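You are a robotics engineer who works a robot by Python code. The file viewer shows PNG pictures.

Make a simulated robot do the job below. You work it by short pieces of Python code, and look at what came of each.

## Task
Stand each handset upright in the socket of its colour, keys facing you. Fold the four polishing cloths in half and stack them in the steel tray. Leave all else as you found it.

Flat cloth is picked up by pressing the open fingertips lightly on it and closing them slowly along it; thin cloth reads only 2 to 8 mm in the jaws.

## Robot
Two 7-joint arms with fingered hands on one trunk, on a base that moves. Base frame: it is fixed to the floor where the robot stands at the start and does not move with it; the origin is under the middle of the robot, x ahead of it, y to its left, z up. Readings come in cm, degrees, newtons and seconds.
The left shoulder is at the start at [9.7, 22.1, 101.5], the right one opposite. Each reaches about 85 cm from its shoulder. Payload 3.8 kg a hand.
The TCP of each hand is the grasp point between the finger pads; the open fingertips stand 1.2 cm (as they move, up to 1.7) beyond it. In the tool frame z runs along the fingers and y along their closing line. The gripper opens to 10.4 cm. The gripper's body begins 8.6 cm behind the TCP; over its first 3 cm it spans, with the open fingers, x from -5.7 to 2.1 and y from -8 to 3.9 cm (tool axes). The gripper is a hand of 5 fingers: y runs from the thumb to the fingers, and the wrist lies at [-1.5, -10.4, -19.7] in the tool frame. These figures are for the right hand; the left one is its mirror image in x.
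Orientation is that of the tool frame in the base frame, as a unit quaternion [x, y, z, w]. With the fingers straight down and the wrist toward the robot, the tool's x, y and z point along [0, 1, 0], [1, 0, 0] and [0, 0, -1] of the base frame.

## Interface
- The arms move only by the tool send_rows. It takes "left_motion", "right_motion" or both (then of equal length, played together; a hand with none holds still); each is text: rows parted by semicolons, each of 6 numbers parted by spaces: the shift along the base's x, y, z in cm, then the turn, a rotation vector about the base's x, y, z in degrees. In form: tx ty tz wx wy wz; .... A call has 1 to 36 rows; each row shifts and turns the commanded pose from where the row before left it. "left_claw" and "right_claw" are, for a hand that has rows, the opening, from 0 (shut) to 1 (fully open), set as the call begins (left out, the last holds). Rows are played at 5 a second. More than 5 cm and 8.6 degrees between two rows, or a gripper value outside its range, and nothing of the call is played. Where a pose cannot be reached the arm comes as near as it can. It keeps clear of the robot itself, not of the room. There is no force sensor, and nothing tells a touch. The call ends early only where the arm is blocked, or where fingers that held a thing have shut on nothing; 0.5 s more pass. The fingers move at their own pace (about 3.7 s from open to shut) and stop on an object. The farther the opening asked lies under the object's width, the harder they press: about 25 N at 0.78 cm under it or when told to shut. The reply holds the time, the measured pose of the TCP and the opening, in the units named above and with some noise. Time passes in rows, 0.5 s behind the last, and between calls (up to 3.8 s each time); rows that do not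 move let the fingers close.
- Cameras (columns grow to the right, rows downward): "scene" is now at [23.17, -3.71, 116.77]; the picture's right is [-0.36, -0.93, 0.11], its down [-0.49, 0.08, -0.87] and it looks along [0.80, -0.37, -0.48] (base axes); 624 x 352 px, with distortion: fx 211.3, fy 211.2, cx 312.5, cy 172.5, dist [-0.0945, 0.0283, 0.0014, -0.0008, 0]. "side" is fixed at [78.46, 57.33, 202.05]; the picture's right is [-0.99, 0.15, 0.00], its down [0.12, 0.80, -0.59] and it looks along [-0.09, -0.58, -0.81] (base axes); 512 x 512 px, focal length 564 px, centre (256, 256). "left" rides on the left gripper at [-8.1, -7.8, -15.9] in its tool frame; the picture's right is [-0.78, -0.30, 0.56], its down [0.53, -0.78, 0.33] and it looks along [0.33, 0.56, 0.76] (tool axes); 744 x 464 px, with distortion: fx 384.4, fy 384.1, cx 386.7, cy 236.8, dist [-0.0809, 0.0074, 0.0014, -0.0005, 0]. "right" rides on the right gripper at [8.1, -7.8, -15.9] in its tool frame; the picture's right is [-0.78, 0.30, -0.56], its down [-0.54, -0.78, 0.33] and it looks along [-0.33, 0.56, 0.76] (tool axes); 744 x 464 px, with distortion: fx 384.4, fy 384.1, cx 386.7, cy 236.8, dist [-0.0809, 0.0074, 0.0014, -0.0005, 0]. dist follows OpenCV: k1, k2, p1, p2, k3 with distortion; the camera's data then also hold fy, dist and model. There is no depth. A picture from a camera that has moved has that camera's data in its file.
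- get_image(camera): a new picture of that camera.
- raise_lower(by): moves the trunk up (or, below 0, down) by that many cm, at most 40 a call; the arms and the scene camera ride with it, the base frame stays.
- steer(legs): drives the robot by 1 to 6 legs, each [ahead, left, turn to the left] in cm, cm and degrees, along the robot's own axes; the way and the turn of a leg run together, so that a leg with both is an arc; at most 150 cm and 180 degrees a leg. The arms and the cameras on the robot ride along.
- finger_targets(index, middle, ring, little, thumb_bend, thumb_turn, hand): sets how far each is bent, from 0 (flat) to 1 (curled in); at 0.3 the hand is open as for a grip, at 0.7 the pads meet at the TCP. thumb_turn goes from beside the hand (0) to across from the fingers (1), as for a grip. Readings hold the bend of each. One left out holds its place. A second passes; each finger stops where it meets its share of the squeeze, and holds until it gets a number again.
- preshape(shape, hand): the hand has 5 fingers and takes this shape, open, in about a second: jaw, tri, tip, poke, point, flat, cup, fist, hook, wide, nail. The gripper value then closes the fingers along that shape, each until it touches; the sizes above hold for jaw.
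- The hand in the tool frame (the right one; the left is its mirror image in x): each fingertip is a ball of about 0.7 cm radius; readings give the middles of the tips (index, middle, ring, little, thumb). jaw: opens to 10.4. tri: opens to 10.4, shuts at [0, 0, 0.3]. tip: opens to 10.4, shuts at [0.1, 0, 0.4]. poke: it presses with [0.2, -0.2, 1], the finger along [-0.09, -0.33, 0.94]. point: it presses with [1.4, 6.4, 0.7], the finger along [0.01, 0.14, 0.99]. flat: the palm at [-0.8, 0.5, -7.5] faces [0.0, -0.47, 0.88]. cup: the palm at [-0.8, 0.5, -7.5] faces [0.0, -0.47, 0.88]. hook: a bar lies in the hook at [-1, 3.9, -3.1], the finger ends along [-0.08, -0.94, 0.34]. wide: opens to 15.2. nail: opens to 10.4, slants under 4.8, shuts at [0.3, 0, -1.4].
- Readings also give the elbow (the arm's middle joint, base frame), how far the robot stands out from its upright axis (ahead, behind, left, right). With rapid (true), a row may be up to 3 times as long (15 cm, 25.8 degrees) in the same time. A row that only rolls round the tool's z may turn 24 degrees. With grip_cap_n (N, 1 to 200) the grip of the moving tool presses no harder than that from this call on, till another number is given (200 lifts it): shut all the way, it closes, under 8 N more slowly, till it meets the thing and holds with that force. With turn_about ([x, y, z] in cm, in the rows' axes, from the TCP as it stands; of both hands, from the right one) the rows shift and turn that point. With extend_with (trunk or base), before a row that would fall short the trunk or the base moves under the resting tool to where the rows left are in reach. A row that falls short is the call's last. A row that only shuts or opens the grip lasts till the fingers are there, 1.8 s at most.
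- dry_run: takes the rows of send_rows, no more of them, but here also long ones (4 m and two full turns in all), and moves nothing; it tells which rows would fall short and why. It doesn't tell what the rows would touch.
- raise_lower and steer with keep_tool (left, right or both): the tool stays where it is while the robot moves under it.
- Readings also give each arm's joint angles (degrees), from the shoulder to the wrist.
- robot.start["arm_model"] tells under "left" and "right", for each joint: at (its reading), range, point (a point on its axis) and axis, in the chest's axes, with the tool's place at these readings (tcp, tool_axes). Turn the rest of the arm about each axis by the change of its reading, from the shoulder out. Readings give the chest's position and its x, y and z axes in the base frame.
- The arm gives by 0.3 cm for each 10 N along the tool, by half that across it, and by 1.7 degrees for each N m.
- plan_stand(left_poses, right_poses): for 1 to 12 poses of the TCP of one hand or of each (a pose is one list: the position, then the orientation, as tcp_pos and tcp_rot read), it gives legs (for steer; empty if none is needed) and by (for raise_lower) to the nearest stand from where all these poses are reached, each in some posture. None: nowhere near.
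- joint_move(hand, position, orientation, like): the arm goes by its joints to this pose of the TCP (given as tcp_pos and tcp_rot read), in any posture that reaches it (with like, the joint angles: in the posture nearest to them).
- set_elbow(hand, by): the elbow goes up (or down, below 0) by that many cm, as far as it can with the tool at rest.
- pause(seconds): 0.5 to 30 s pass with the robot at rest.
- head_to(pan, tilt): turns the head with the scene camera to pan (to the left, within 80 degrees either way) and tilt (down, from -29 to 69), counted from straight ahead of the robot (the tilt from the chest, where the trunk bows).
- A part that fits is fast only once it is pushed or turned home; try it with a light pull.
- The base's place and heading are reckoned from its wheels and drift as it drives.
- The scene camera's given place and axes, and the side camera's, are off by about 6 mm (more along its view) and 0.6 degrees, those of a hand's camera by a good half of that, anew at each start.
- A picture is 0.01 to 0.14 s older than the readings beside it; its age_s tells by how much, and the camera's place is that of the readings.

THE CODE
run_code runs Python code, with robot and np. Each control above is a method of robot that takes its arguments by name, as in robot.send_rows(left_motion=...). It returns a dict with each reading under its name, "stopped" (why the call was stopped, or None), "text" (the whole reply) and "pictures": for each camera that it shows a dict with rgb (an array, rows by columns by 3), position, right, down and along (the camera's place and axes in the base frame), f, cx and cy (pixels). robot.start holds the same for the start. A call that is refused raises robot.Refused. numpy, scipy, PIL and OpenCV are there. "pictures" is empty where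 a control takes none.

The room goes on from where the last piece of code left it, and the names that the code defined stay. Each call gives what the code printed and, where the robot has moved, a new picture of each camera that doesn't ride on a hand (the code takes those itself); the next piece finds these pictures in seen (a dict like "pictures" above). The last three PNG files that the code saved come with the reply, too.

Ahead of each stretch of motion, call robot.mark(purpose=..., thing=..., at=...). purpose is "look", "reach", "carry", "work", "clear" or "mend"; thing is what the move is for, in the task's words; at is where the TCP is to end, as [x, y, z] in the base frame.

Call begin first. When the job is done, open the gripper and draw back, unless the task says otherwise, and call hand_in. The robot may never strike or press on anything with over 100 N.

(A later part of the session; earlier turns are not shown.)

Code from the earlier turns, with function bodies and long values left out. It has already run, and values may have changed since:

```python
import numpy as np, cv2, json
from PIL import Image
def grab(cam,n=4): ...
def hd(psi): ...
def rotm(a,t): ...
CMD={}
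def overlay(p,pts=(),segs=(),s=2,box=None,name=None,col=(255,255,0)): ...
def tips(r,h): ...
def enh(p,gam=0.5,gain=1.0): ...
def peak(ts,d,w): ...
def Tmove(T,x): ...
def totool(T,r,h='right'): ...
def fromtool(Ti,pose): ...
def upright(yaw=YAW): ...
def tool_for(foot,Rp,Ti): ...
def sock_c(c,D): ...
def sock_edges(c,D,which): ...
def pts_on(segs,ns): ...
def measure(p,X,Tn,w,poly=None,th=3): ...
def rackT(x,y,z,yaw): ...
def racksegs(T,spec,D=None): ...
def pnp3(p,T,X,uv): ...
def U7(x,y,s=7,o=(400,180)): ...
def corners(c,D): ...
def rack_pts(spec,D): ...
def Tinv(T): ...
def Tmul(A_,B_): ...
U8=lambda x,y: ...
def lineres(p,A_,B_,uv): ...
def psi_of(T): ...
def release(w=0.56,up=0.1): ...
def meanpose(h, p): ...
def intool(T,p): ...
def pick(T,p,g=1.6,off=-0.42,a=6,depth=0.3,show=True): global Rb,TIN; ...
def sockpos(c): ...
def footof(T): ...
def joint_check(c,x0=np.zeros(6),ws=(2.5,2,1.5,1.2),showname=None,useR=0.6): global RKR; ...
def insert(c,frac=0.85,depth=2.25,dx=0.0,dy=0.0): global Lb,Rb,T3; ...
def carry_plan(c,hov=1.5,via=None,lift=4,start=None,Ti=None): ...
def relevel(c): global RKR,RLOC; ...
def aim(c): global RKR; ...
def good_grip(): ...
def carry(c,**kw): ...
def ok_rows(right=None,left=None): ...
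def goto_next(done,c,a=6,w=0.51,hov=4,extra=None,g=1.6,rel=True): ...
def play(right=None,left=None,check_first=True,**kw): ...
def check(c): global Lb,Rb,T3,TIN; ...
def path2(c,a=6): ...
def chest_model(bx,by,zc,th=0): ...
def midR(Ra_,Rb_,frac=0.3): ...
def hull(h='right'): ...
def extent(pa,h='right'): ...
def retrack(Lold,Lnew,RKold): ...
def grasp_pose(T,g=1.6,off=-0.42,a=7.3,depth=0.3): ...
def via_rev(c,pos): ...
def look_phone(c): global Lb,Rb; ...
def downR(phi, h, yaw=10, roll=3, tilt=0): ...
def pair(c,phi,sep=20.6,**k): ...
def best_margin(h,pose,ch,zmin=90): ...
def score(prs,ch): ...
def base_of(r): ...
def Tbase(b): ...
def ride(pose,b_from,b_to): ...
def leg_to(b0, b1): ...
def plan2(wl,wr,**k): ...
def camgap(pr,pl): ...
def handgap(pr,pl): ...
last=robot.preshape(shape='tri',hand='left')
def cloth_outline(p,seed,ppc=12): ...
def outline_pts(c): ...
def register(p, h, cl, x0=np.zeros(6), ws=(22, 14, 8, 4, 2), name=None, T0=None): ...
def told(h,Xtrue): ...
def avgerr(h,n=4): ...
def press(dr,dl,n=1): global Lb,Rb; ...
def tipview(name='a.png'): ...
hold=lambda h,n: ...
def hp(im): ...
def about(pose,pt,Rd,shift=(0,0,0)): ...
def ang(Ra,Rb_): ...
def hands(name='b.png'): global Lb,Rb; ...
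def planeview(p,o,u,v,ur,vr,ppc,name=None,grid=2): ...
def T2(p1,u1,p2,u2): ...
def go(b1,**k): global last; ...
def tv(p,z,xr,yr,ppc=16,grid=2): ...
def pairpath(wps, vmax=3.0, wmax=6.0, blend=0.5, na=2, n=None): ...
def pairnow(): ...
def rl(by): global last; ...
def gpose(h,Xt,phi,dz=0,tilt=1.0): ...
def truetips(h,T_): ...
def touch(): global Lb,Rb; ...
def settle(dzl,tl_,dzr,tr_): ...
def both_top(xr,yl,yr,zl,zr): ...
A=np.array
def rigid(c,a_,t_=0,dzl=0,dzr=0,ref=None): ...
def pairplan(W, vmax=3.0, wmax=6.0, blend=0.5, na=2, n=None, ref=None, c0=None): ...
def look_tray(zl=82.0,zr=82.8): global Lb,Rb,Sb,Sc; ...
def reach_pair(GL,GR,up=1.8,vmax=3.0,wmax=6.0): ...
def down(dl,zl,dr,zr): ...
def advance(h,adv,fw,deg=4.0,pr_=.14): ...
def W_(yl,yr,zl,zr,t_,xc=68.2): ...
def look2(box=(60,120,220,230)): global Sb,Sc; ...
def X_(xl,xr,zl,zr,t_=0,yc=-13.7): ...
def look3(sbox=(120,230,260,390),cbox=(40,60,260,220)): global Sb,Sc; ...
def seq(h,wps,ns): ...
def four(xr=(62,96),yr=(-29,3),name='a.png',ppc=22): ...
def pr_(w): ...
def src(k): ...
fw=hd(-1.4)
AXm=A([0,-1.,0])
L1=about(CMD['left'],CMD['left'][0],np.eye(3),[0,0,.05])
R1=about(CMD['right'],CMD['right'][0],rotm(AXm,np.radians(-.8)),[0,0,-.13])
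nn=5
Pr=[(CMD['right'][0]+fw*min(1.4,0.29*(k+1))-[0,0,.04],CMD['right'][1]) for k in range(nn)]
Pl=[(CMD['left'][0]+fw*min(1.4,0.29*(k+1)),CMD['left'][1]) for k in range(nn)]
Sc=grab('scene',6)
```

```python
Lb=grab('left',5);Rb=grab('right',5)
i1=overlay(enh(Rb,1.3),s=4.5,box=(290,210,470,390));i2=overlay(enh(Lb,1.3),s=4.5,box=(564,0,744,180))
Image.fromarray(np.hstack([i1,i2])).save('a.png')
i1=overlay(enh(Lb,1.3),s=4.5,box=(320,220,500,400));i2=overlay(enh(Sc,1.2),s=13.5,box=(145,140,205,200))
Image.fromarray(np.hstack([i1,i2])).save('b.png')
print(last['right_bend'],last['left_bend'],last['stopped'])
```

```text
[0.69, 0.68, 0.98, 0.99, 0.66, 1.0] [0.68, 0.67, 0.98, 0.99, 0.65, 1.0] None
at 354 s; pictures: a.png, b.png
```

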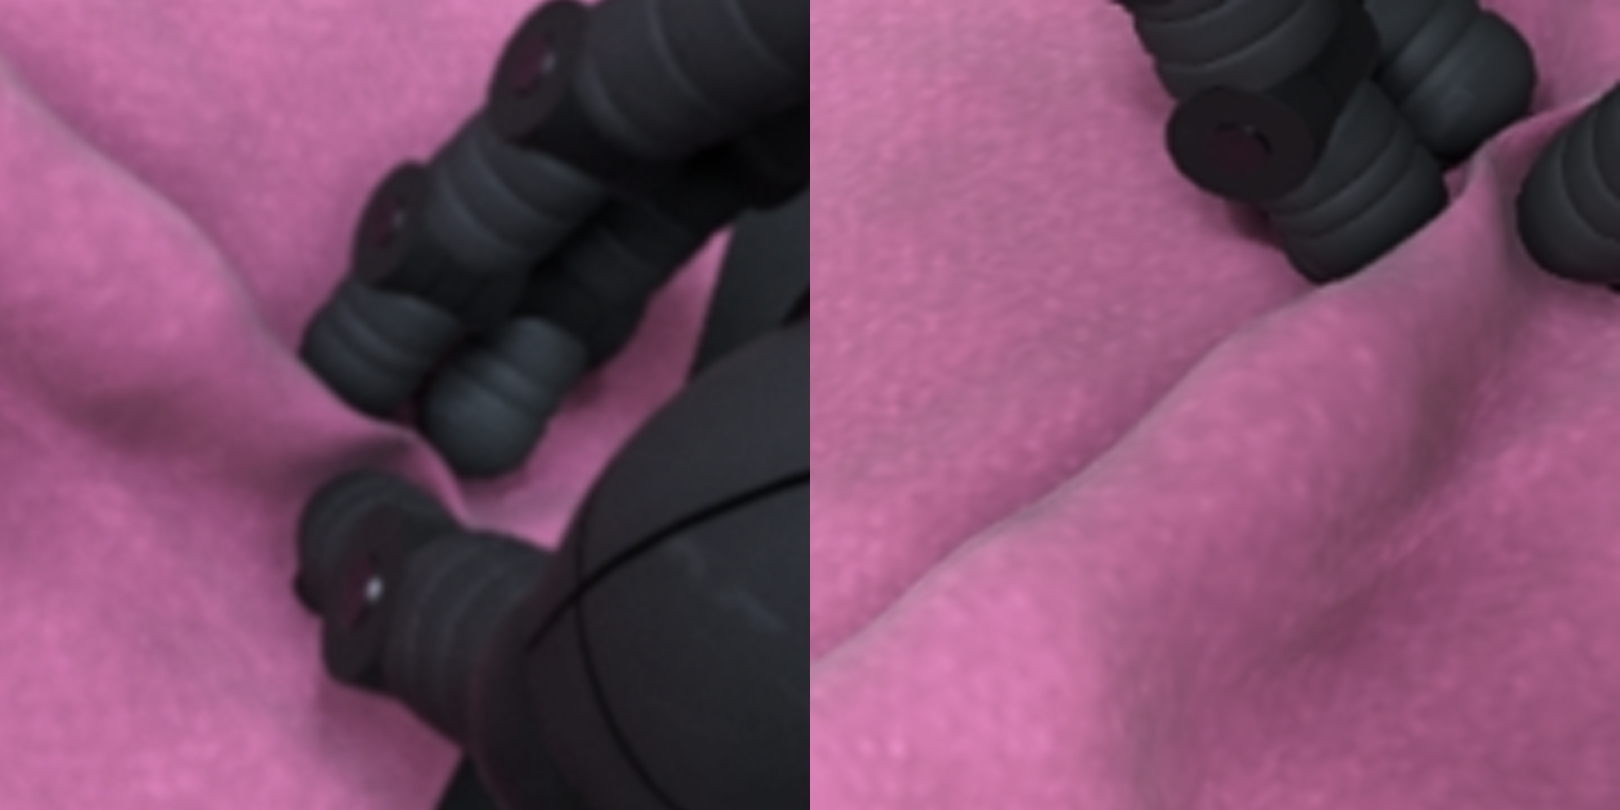

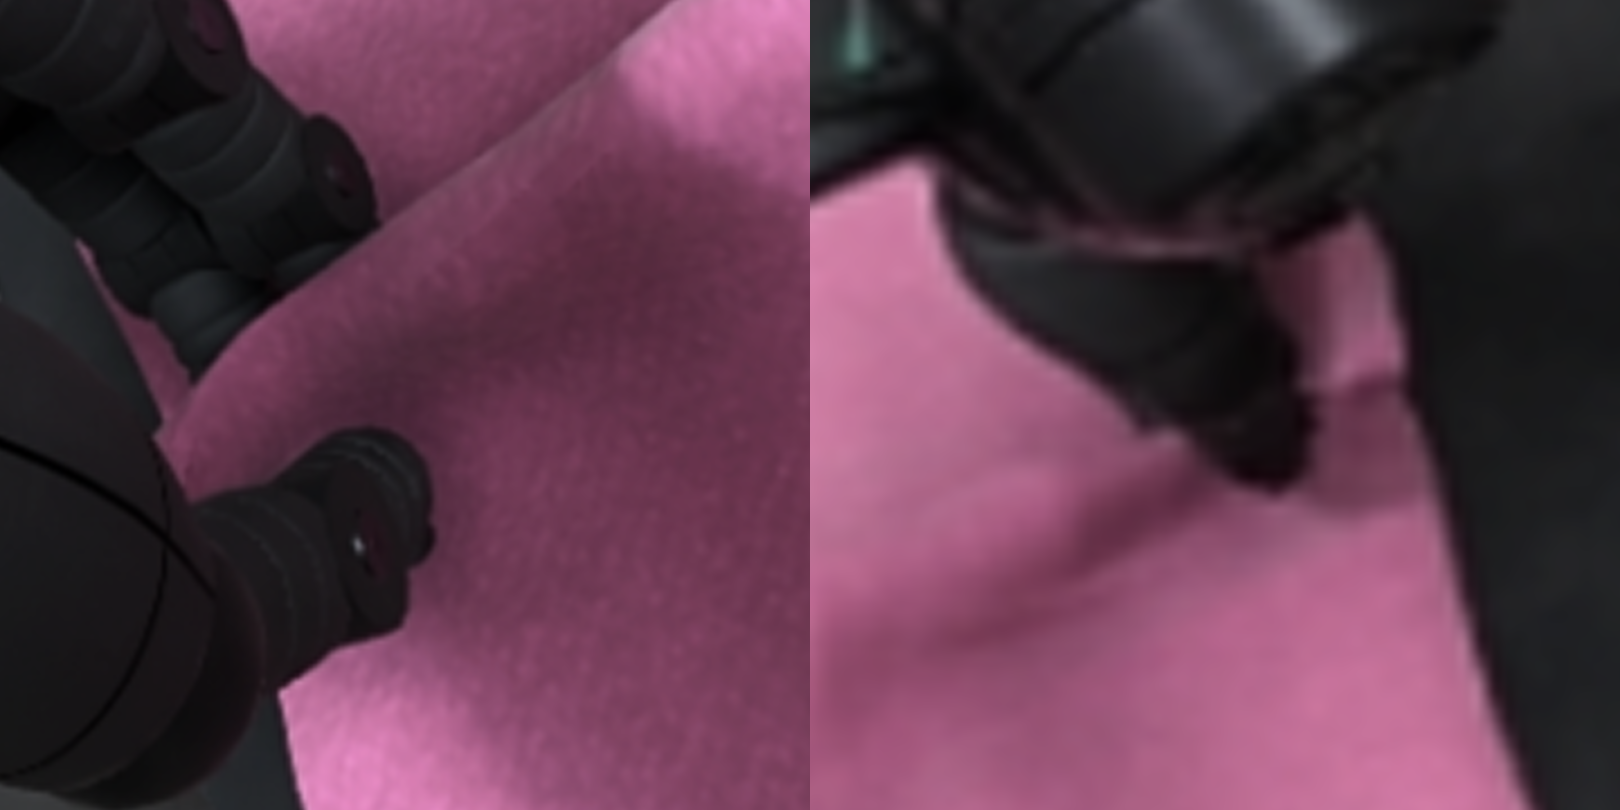

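```python
Pr=advance('right',-1.3,fw,deg=11,pr_=.05)
print(A([q[0] for q in Pr]).round(2),camgap(Pr,[CMD['left']]*len(Pr)))
p0=CMD['right'];tp=tips(last,'right');piv=tp[:2].mean(0)
Pr=[about(p0,piv,rotm(AXm,np.radians(-11*s1)),fw*-1.3*s2+[0,0,-.05*s3]) for s1,s2,s3 in((.45,0,.7),(.9,.1,1),(1,.4,1),(1,.75,1),(.8,1,1),(.35,1,1),(0,1,.8))]
play(Pr,None)
touch();Sb=grab('side',6);Sc=grab('scene',6);hands();four((44,78),(-3,29),name='c.png')
i1=overlay(enh(Rb,1.3),s=4.5,box=(290,210,470,390));i2=overlay(enh(Lb,1.3),s=4.5,box=(564,0,744,180))
Image.fromarray(np.hstack([i1,i2])).save('a.png')
```

```text
[[61.37  2.97 81.46]
 [61.12  2.97 81.52]
 [60.67  2.98 81.52]
 [60.21  2.99 81.5 ]
 [60.05  3.   81.34]] 6.591172307286988
t=355.8 right 7 rows; at [59.96, 3.09, 81.67] err [-0.09  0.09  0.33] [-0.  -0.2  0.2] open 2.75 q [ 111.   28. -123.  109.   46.  -58.   98.]
left cmd [62.15 22.07 80.9 ] err [-0.11  0.1   0.29] [ 0.15 -0.29 -0.08] open 1.09 [[-0.85, 1.1, 0.41], [0.73, 1.17, 0.37], [0.05, -1.25, 0.24]]
right cmd [60.05  3.   81.34] err [-0.06  0.1   0.34] [-0.04 -0.17  0.12] open 2.75 [[0.88, 2.26, 0.36], [-0.9, 2.16, 0.54], [-0.03, -2.05, 0.24]]
tips L [[63.0, 21.1, 80.8], [63.3, 22.6, 80.8], [60.8, 22.4, 80.9]] R [[62.1, 4.3, 81.4], [62.2, 2.5, 81.2], [57.9, 2.8, 81.4]]
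at 356 s; pictures: scene, side, b.png, c.png, a.png
```

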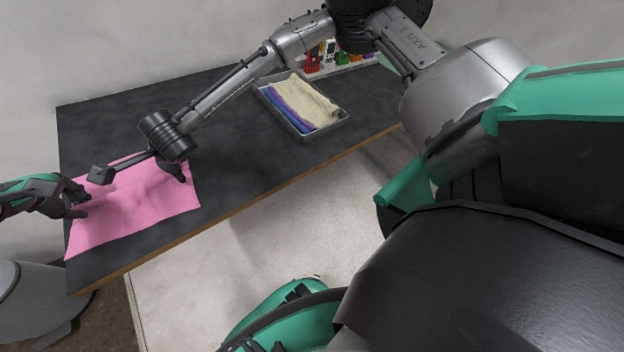

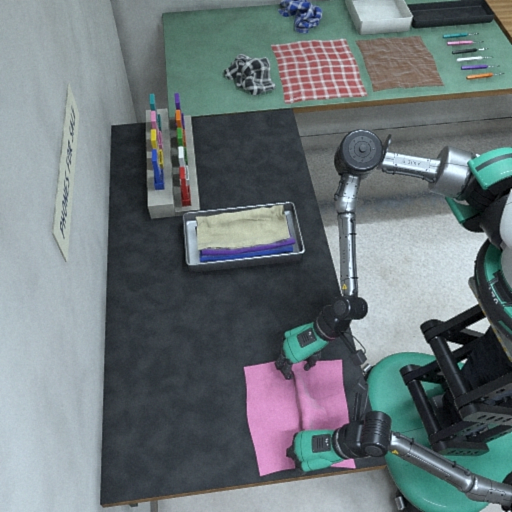

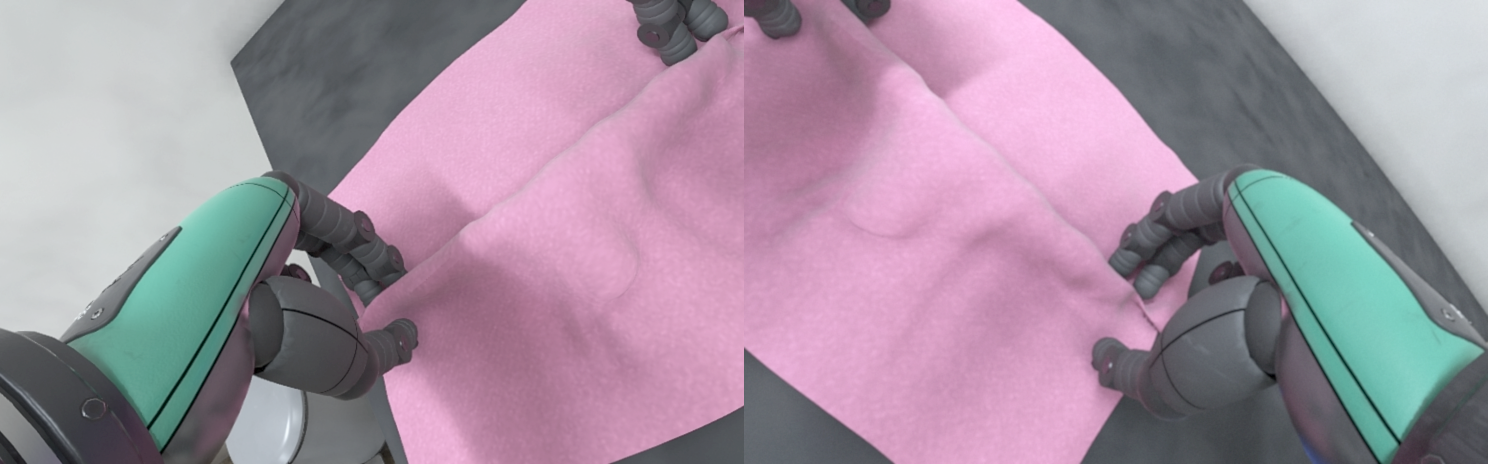

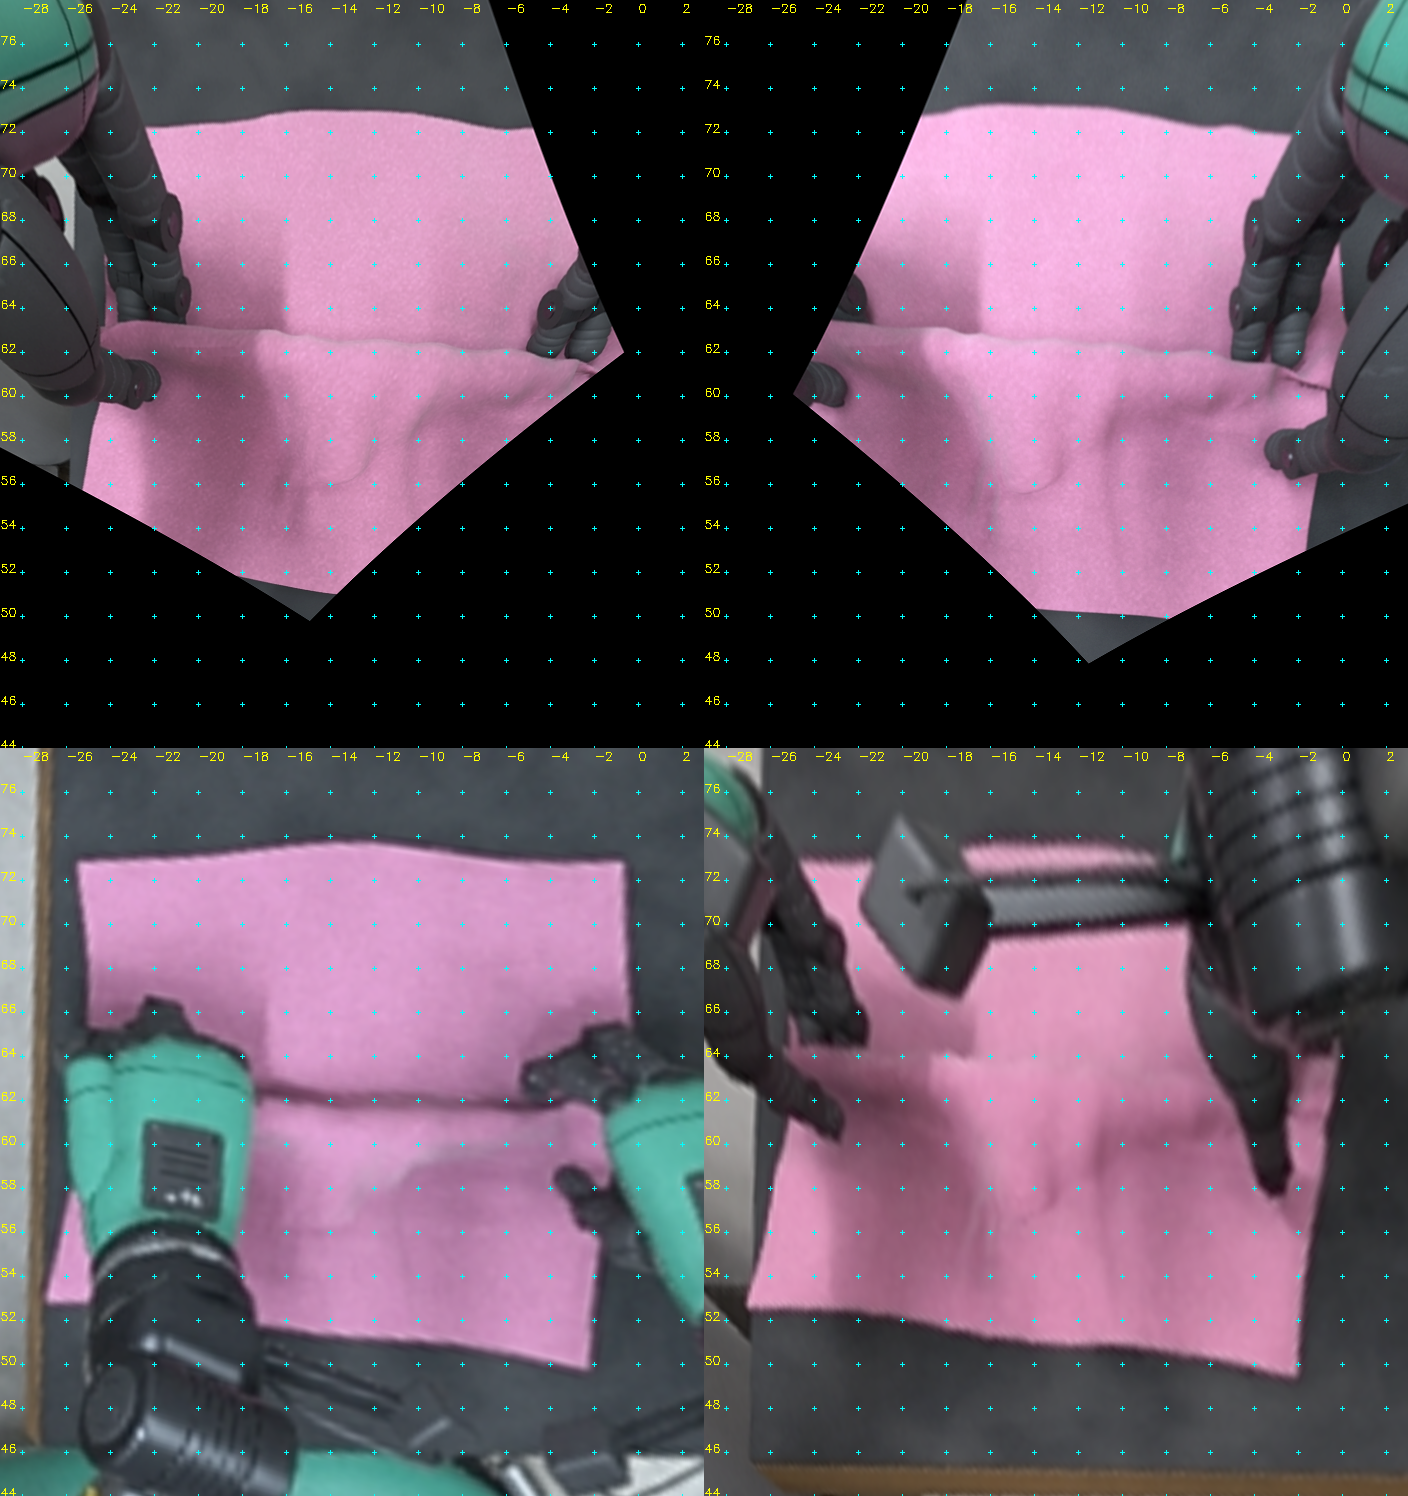

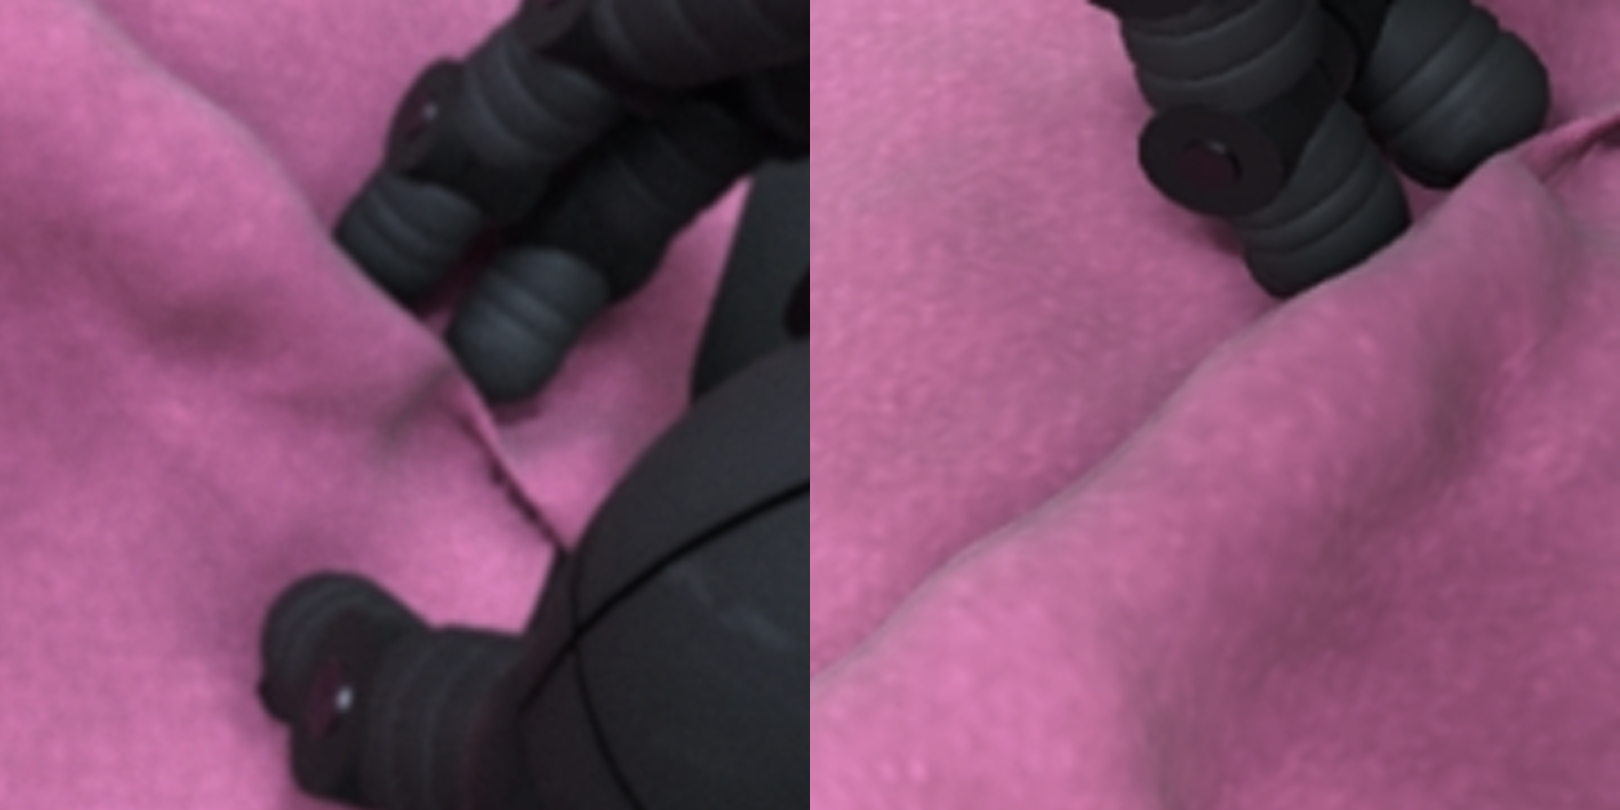

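```python
nn=8
Pr=[(CMD['right'][0]+fw*min(1.45,0.3*(k+1))+[0,0,.04],CMD['right'][1]) for k in range(nn)]
Pl=[(CMD['left'][0]+fw*min(.6,0.25*(k+1)),CMD['left'][1]) for k in range(nn)]
robot.mark(purpose='work',thing='pink polishing cloth',at=[round(float(v),1) for v in Pr[-1][0]])
r=play(Pr,Pl,rc=0,lc=0)
print(r['stopped'])
touch();Sb=grab('side',6);Sc=grab('scene',6);hands();four((44,78),(-3,29),name='c.png')
i1=overlay(enh(Rb,1.3),s=4.5,box=(290,210,470,390));i2=overlay(enh(Lb,1.3),s=4.5,box=(564,0,744,180))
Image.fromarray(np.hstack([i1,i2])).save('a.png')
```

```text
t=357.9 right 8 rows; at [61.25, 3.11, 81.6] err [-0.25  0.15  0.22] [-0.   0.1  0.2] open 0.0 q [ 110.   28. -122.  106.   48.  -56.   96.]
t=357.9 left 8 rows; at [62.52, 22.0, 81.14] err [-0.23 -0.05  0.24] [ 0.  -0.  -0.1] open 0.2 q [ 34.  30. -27. 105.  29. -75.  18.]
None
left cmd [62.75 22.05 80.9 ] err [-0.22 -0.04  0.26] [ 0.04 -0.1  -0.15] open 0.2 [[-0.31, 0.6, 0.31], [0.68, 0.67, 0.23], [0.17, -0.64, 0.21]]
right cmd [61.5   2.96 81.38] err [-0.21  0.13  0.24] [-0.    0.09  0.18] open 0.0 [[0.81, -0.08, 0.27], [-0.83, -0.11, 0.28], [-0.03, -1.44, 0.35]]
tips L [[63.1, 21.6, 80.8], [63.3, 22.5, 80.9], [61.9, 22.3, 80.9]] R [[61.1, 3.9, 81.3], [61.3, 2.3, 81.3], [59.8, 2.9, 81.2]]
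at 358 s; pictures: scene, side, b.png, c.png, a.png
```

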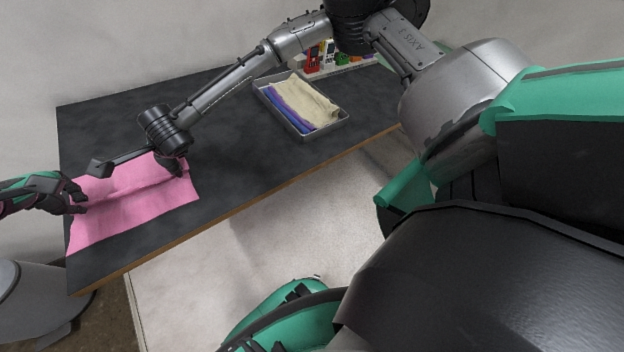

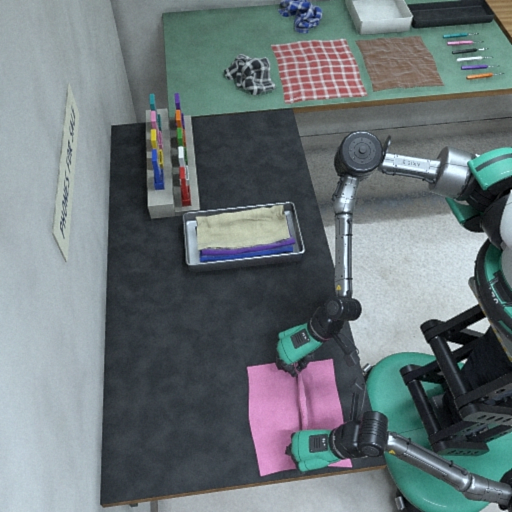

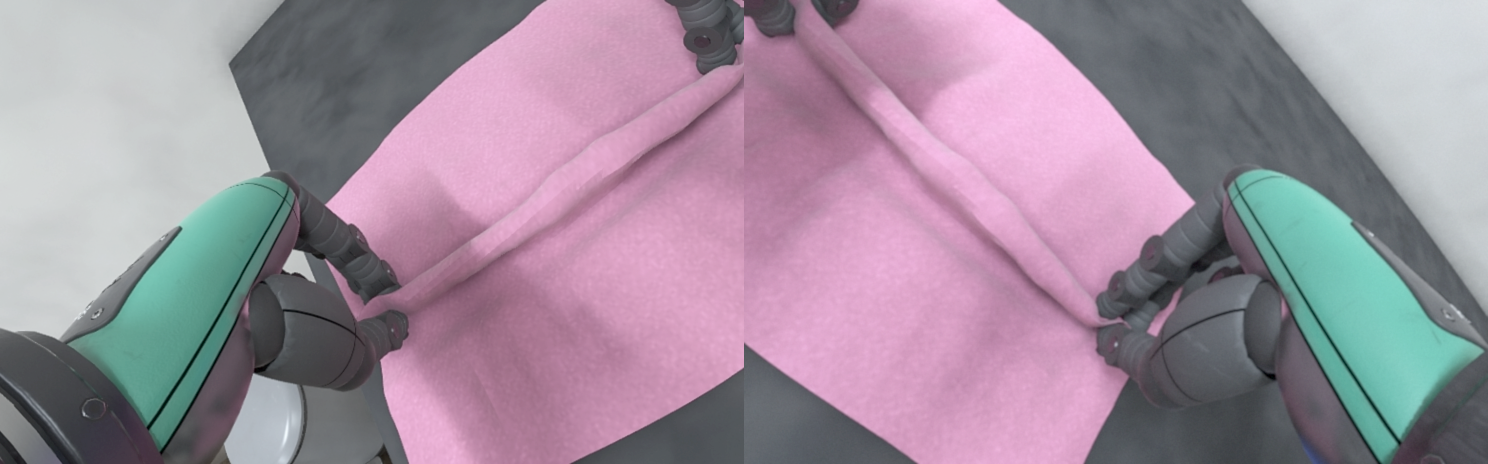

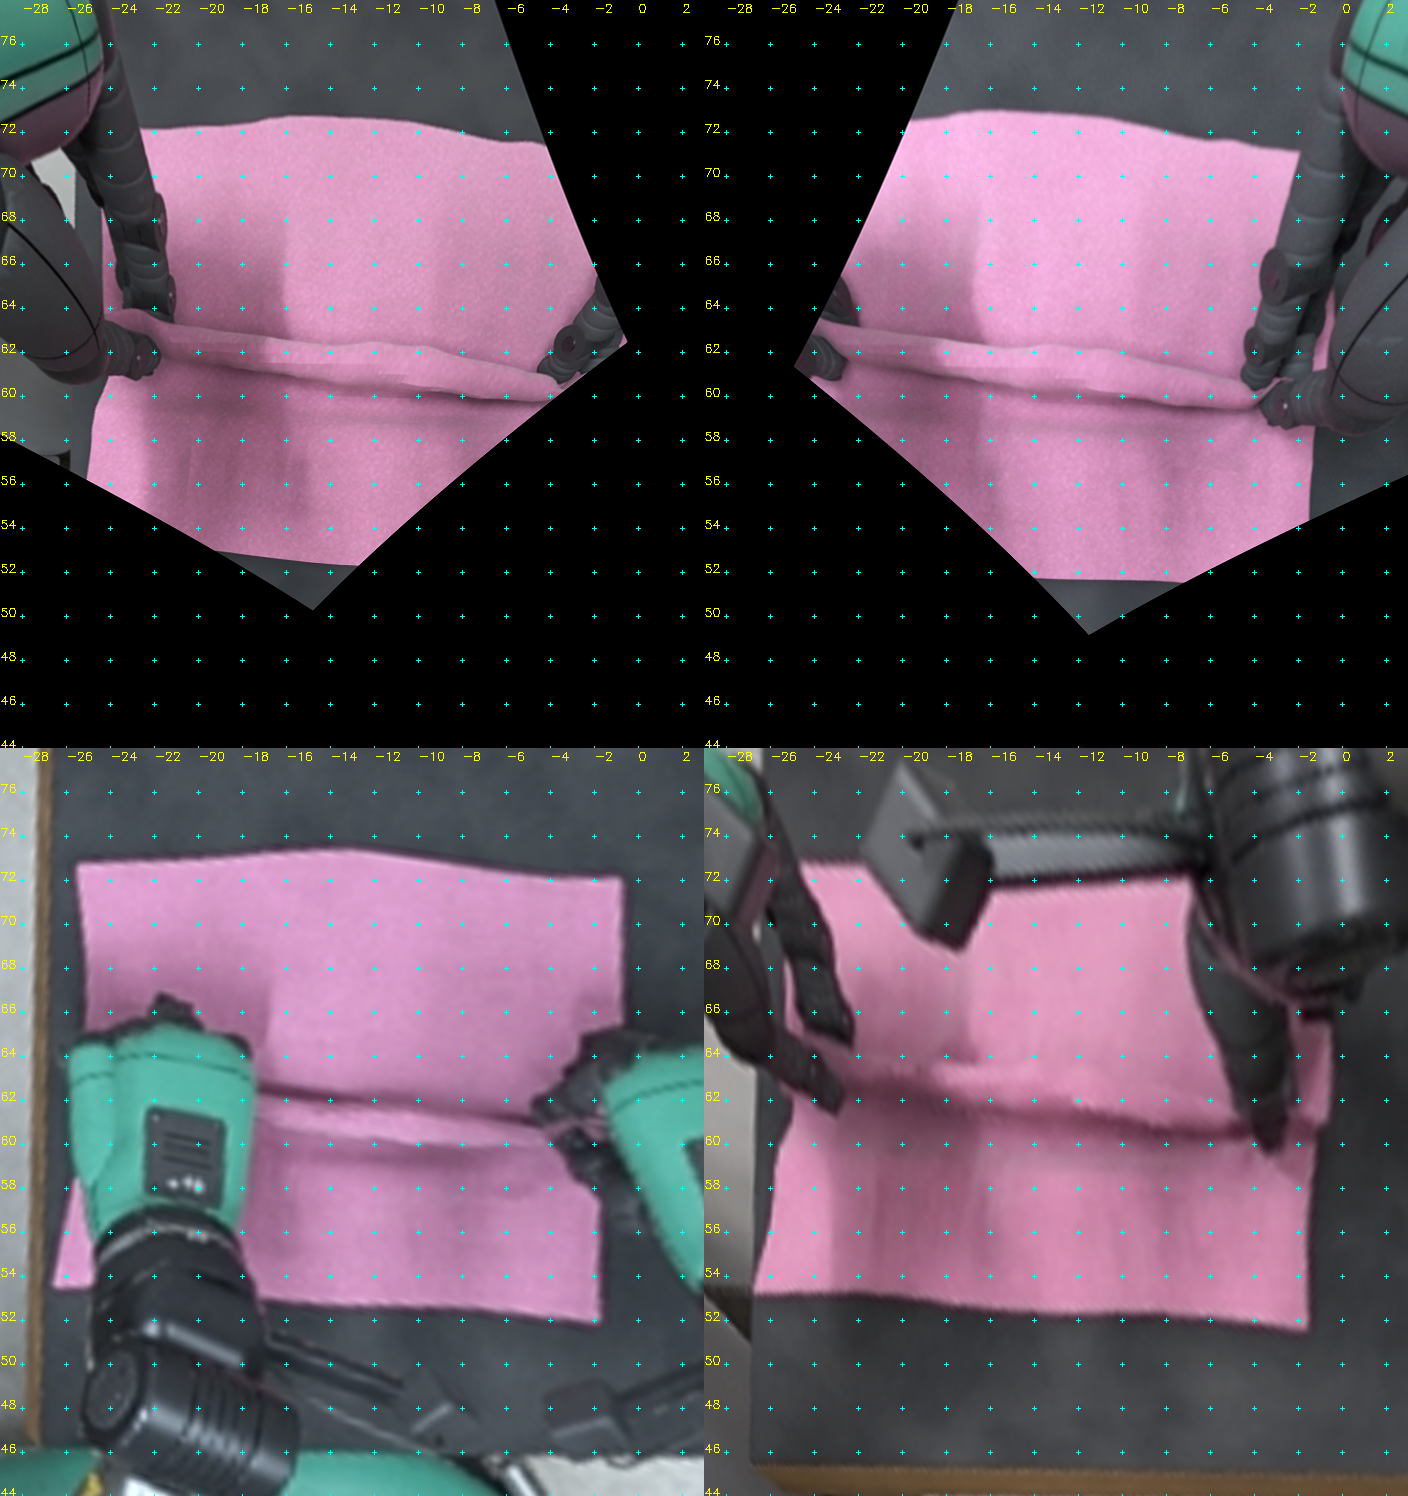

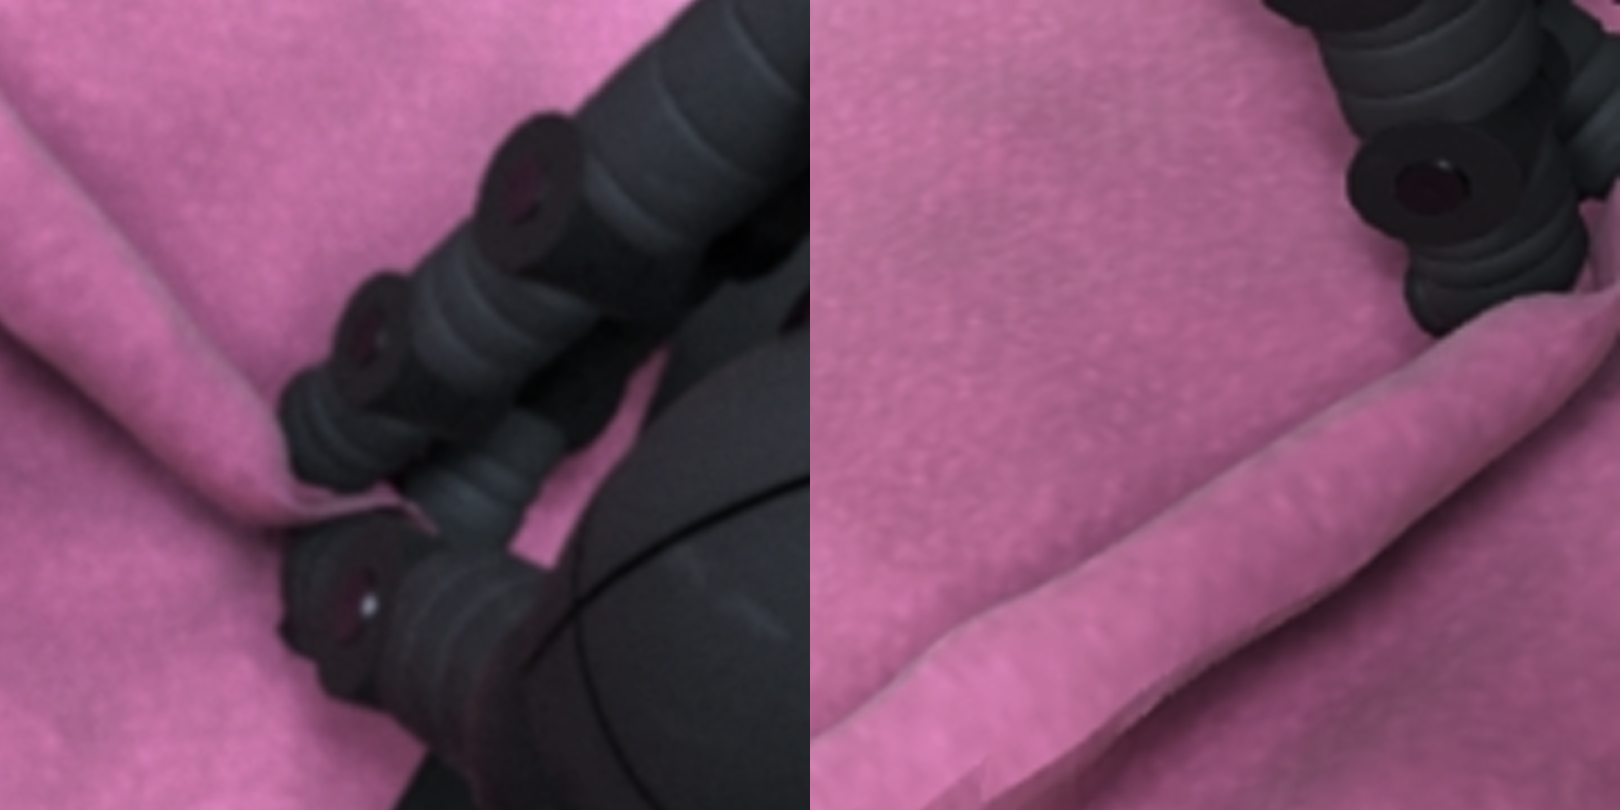

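```python
REF=(CMD['left'],CMD['right']);c,hdg,SEP=pairnow();dz0=(CMD['left'][0][2]-CMD['right'][0][2])/2
print(c,hdg,SEP,dz0)
B1=(23,-2,-41);b0=base_of(last)
w=W_(-32.5,-31.2,97.2,98.0,3)
cc=ride((A(w[:3]),np.eye(3)),B1,b0)[0];hd0=w[3]+b0[2]-B1[2]
print(cc,hd0)
pr,pl=pairplan([(c[0],c[1],c[2]+12,hdg,0,0,0),(c[0],c[1],c[2]+14.5,hdg-9,1,w[5]/2,w[6]/2),(cc[0],cc[1],cc[2],hd0,w[4],w[5],w[6])],c0=(*c,hdg,0,0,0),ref=REF,vmax=1.6,wmax=4.5,blend=1.0)
print(len(pr),camgap(pr,pl),pr[-1][0],pl[-1][0])
if ok_rows(pr,pl):
    robot.mark(purpose='carry',thing='pink polishing cloth',at=[round(float(v),1) for v in pr[-1][0]])
    play(pr,pl)
    look3(sbox=(225,320,385,490),cbox=(20,50,260,230))
```

```text
[62.12 12.51 81.14] 86.3 19.13 -0.240000000000002
[60.95 14.32 97.6 ] 42.0123798863453
20 6.44008889350396 [53.84  7.92 98.  ] [68.07 20.71 97.2 ]
t=362.3 right 20 rows; at [53.84, 8.06, 98.01] err [0.   0.14 0.01] [ 0.1  0.  -0.1] open 0.0 q [ 127.    8. -108.  103.   83.  -98.  131.]
t=362.3 left 20 rows; at [68.01, 20.84, 97.12] err [-0.06  0.13 -0.08] [-0.  -0.3  0.1] open 0.34 q [ 64.  23. -23.  80.  65. -90. -31.]
at 363 s; pictures: scene, side, b.png, a.png, c.png
```

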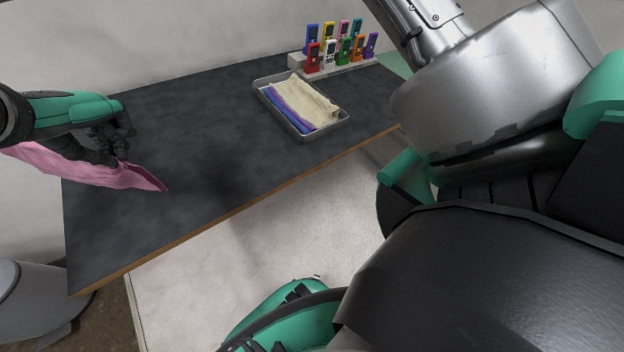

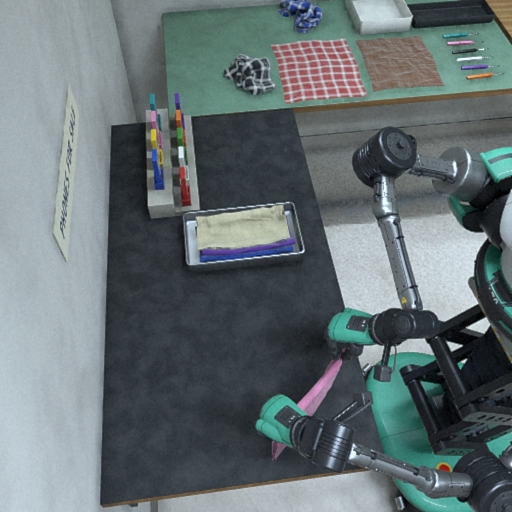

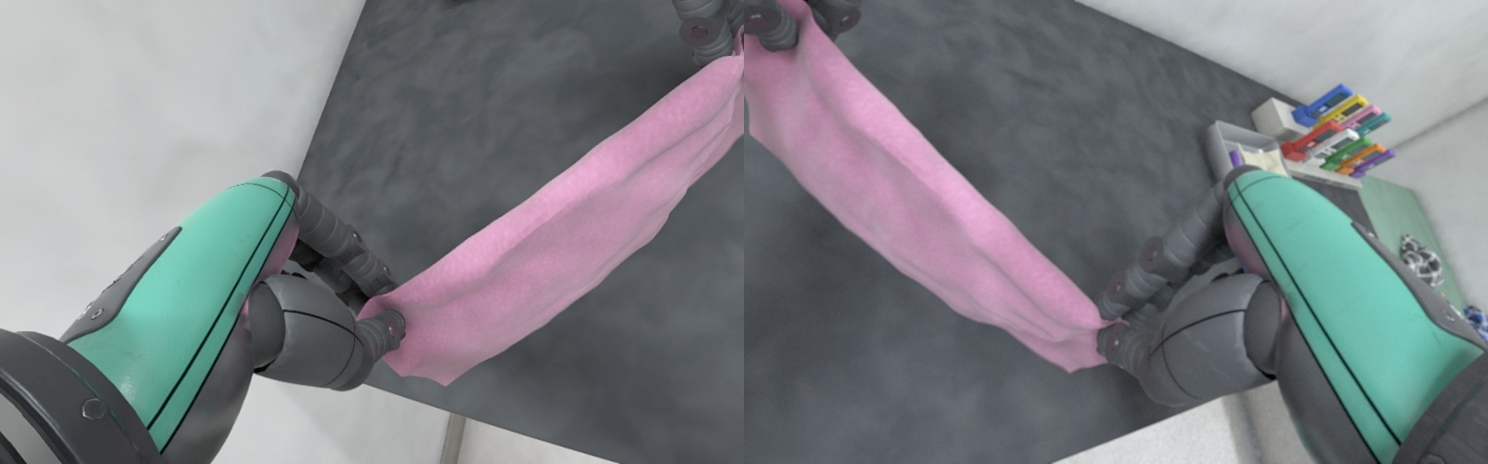

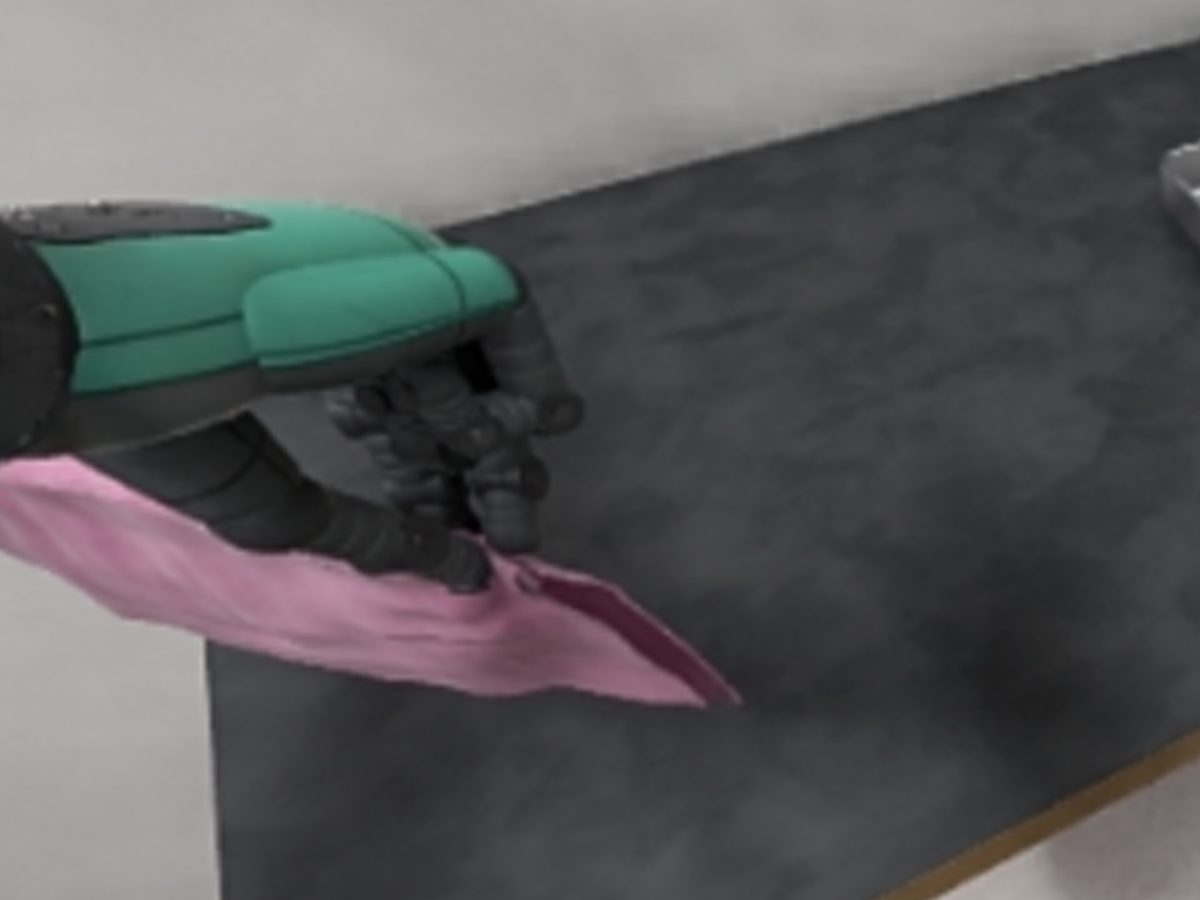

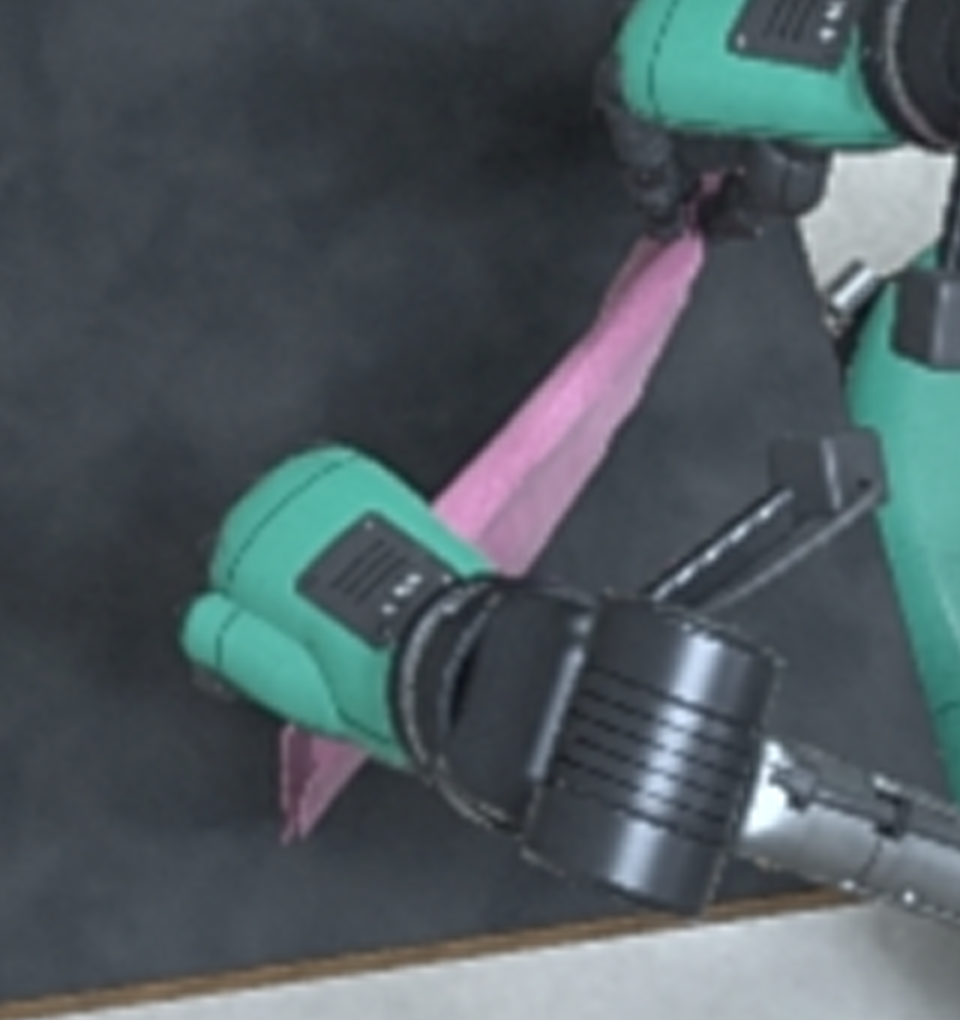

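```python
robot.mark(purpose='carry',thing='pink polishing cloth',at=[58.6,-31.2,98.0])
go(B1)
print(pairnow(),tips(last,'left')[[0,1,4]].round(1),tips(last,'right')[[0,1,4]].round(1))
look_tray(83.3,84.1)
overlay(enh(Sc,.9),s=8,box=(10,100,220,230),name='c.png')
```

```text
t 365.6 base [ 22.93  -2.   -39.6 ] stopped None L [78.69, -30.8, 97.23] R [59.64, -30.08, 98.12] open 0.34 0.0
(array([ 69.16, -30.44,  97.68]), np.float64(-2.2), np.float64(19.06)) [[ 78.4 -31.4  97. ]
 [ 79.8 -31.5  97.2]
 [ 79.  -30.3  97.1]] [[ 60.4 -29.9  97.9]
 [ 58.7 -30.2  97.7]
 [ 59.5 -28.8  97.7]]
at 366 s; pictures: scene, side, b.png, a.png, c.png
```

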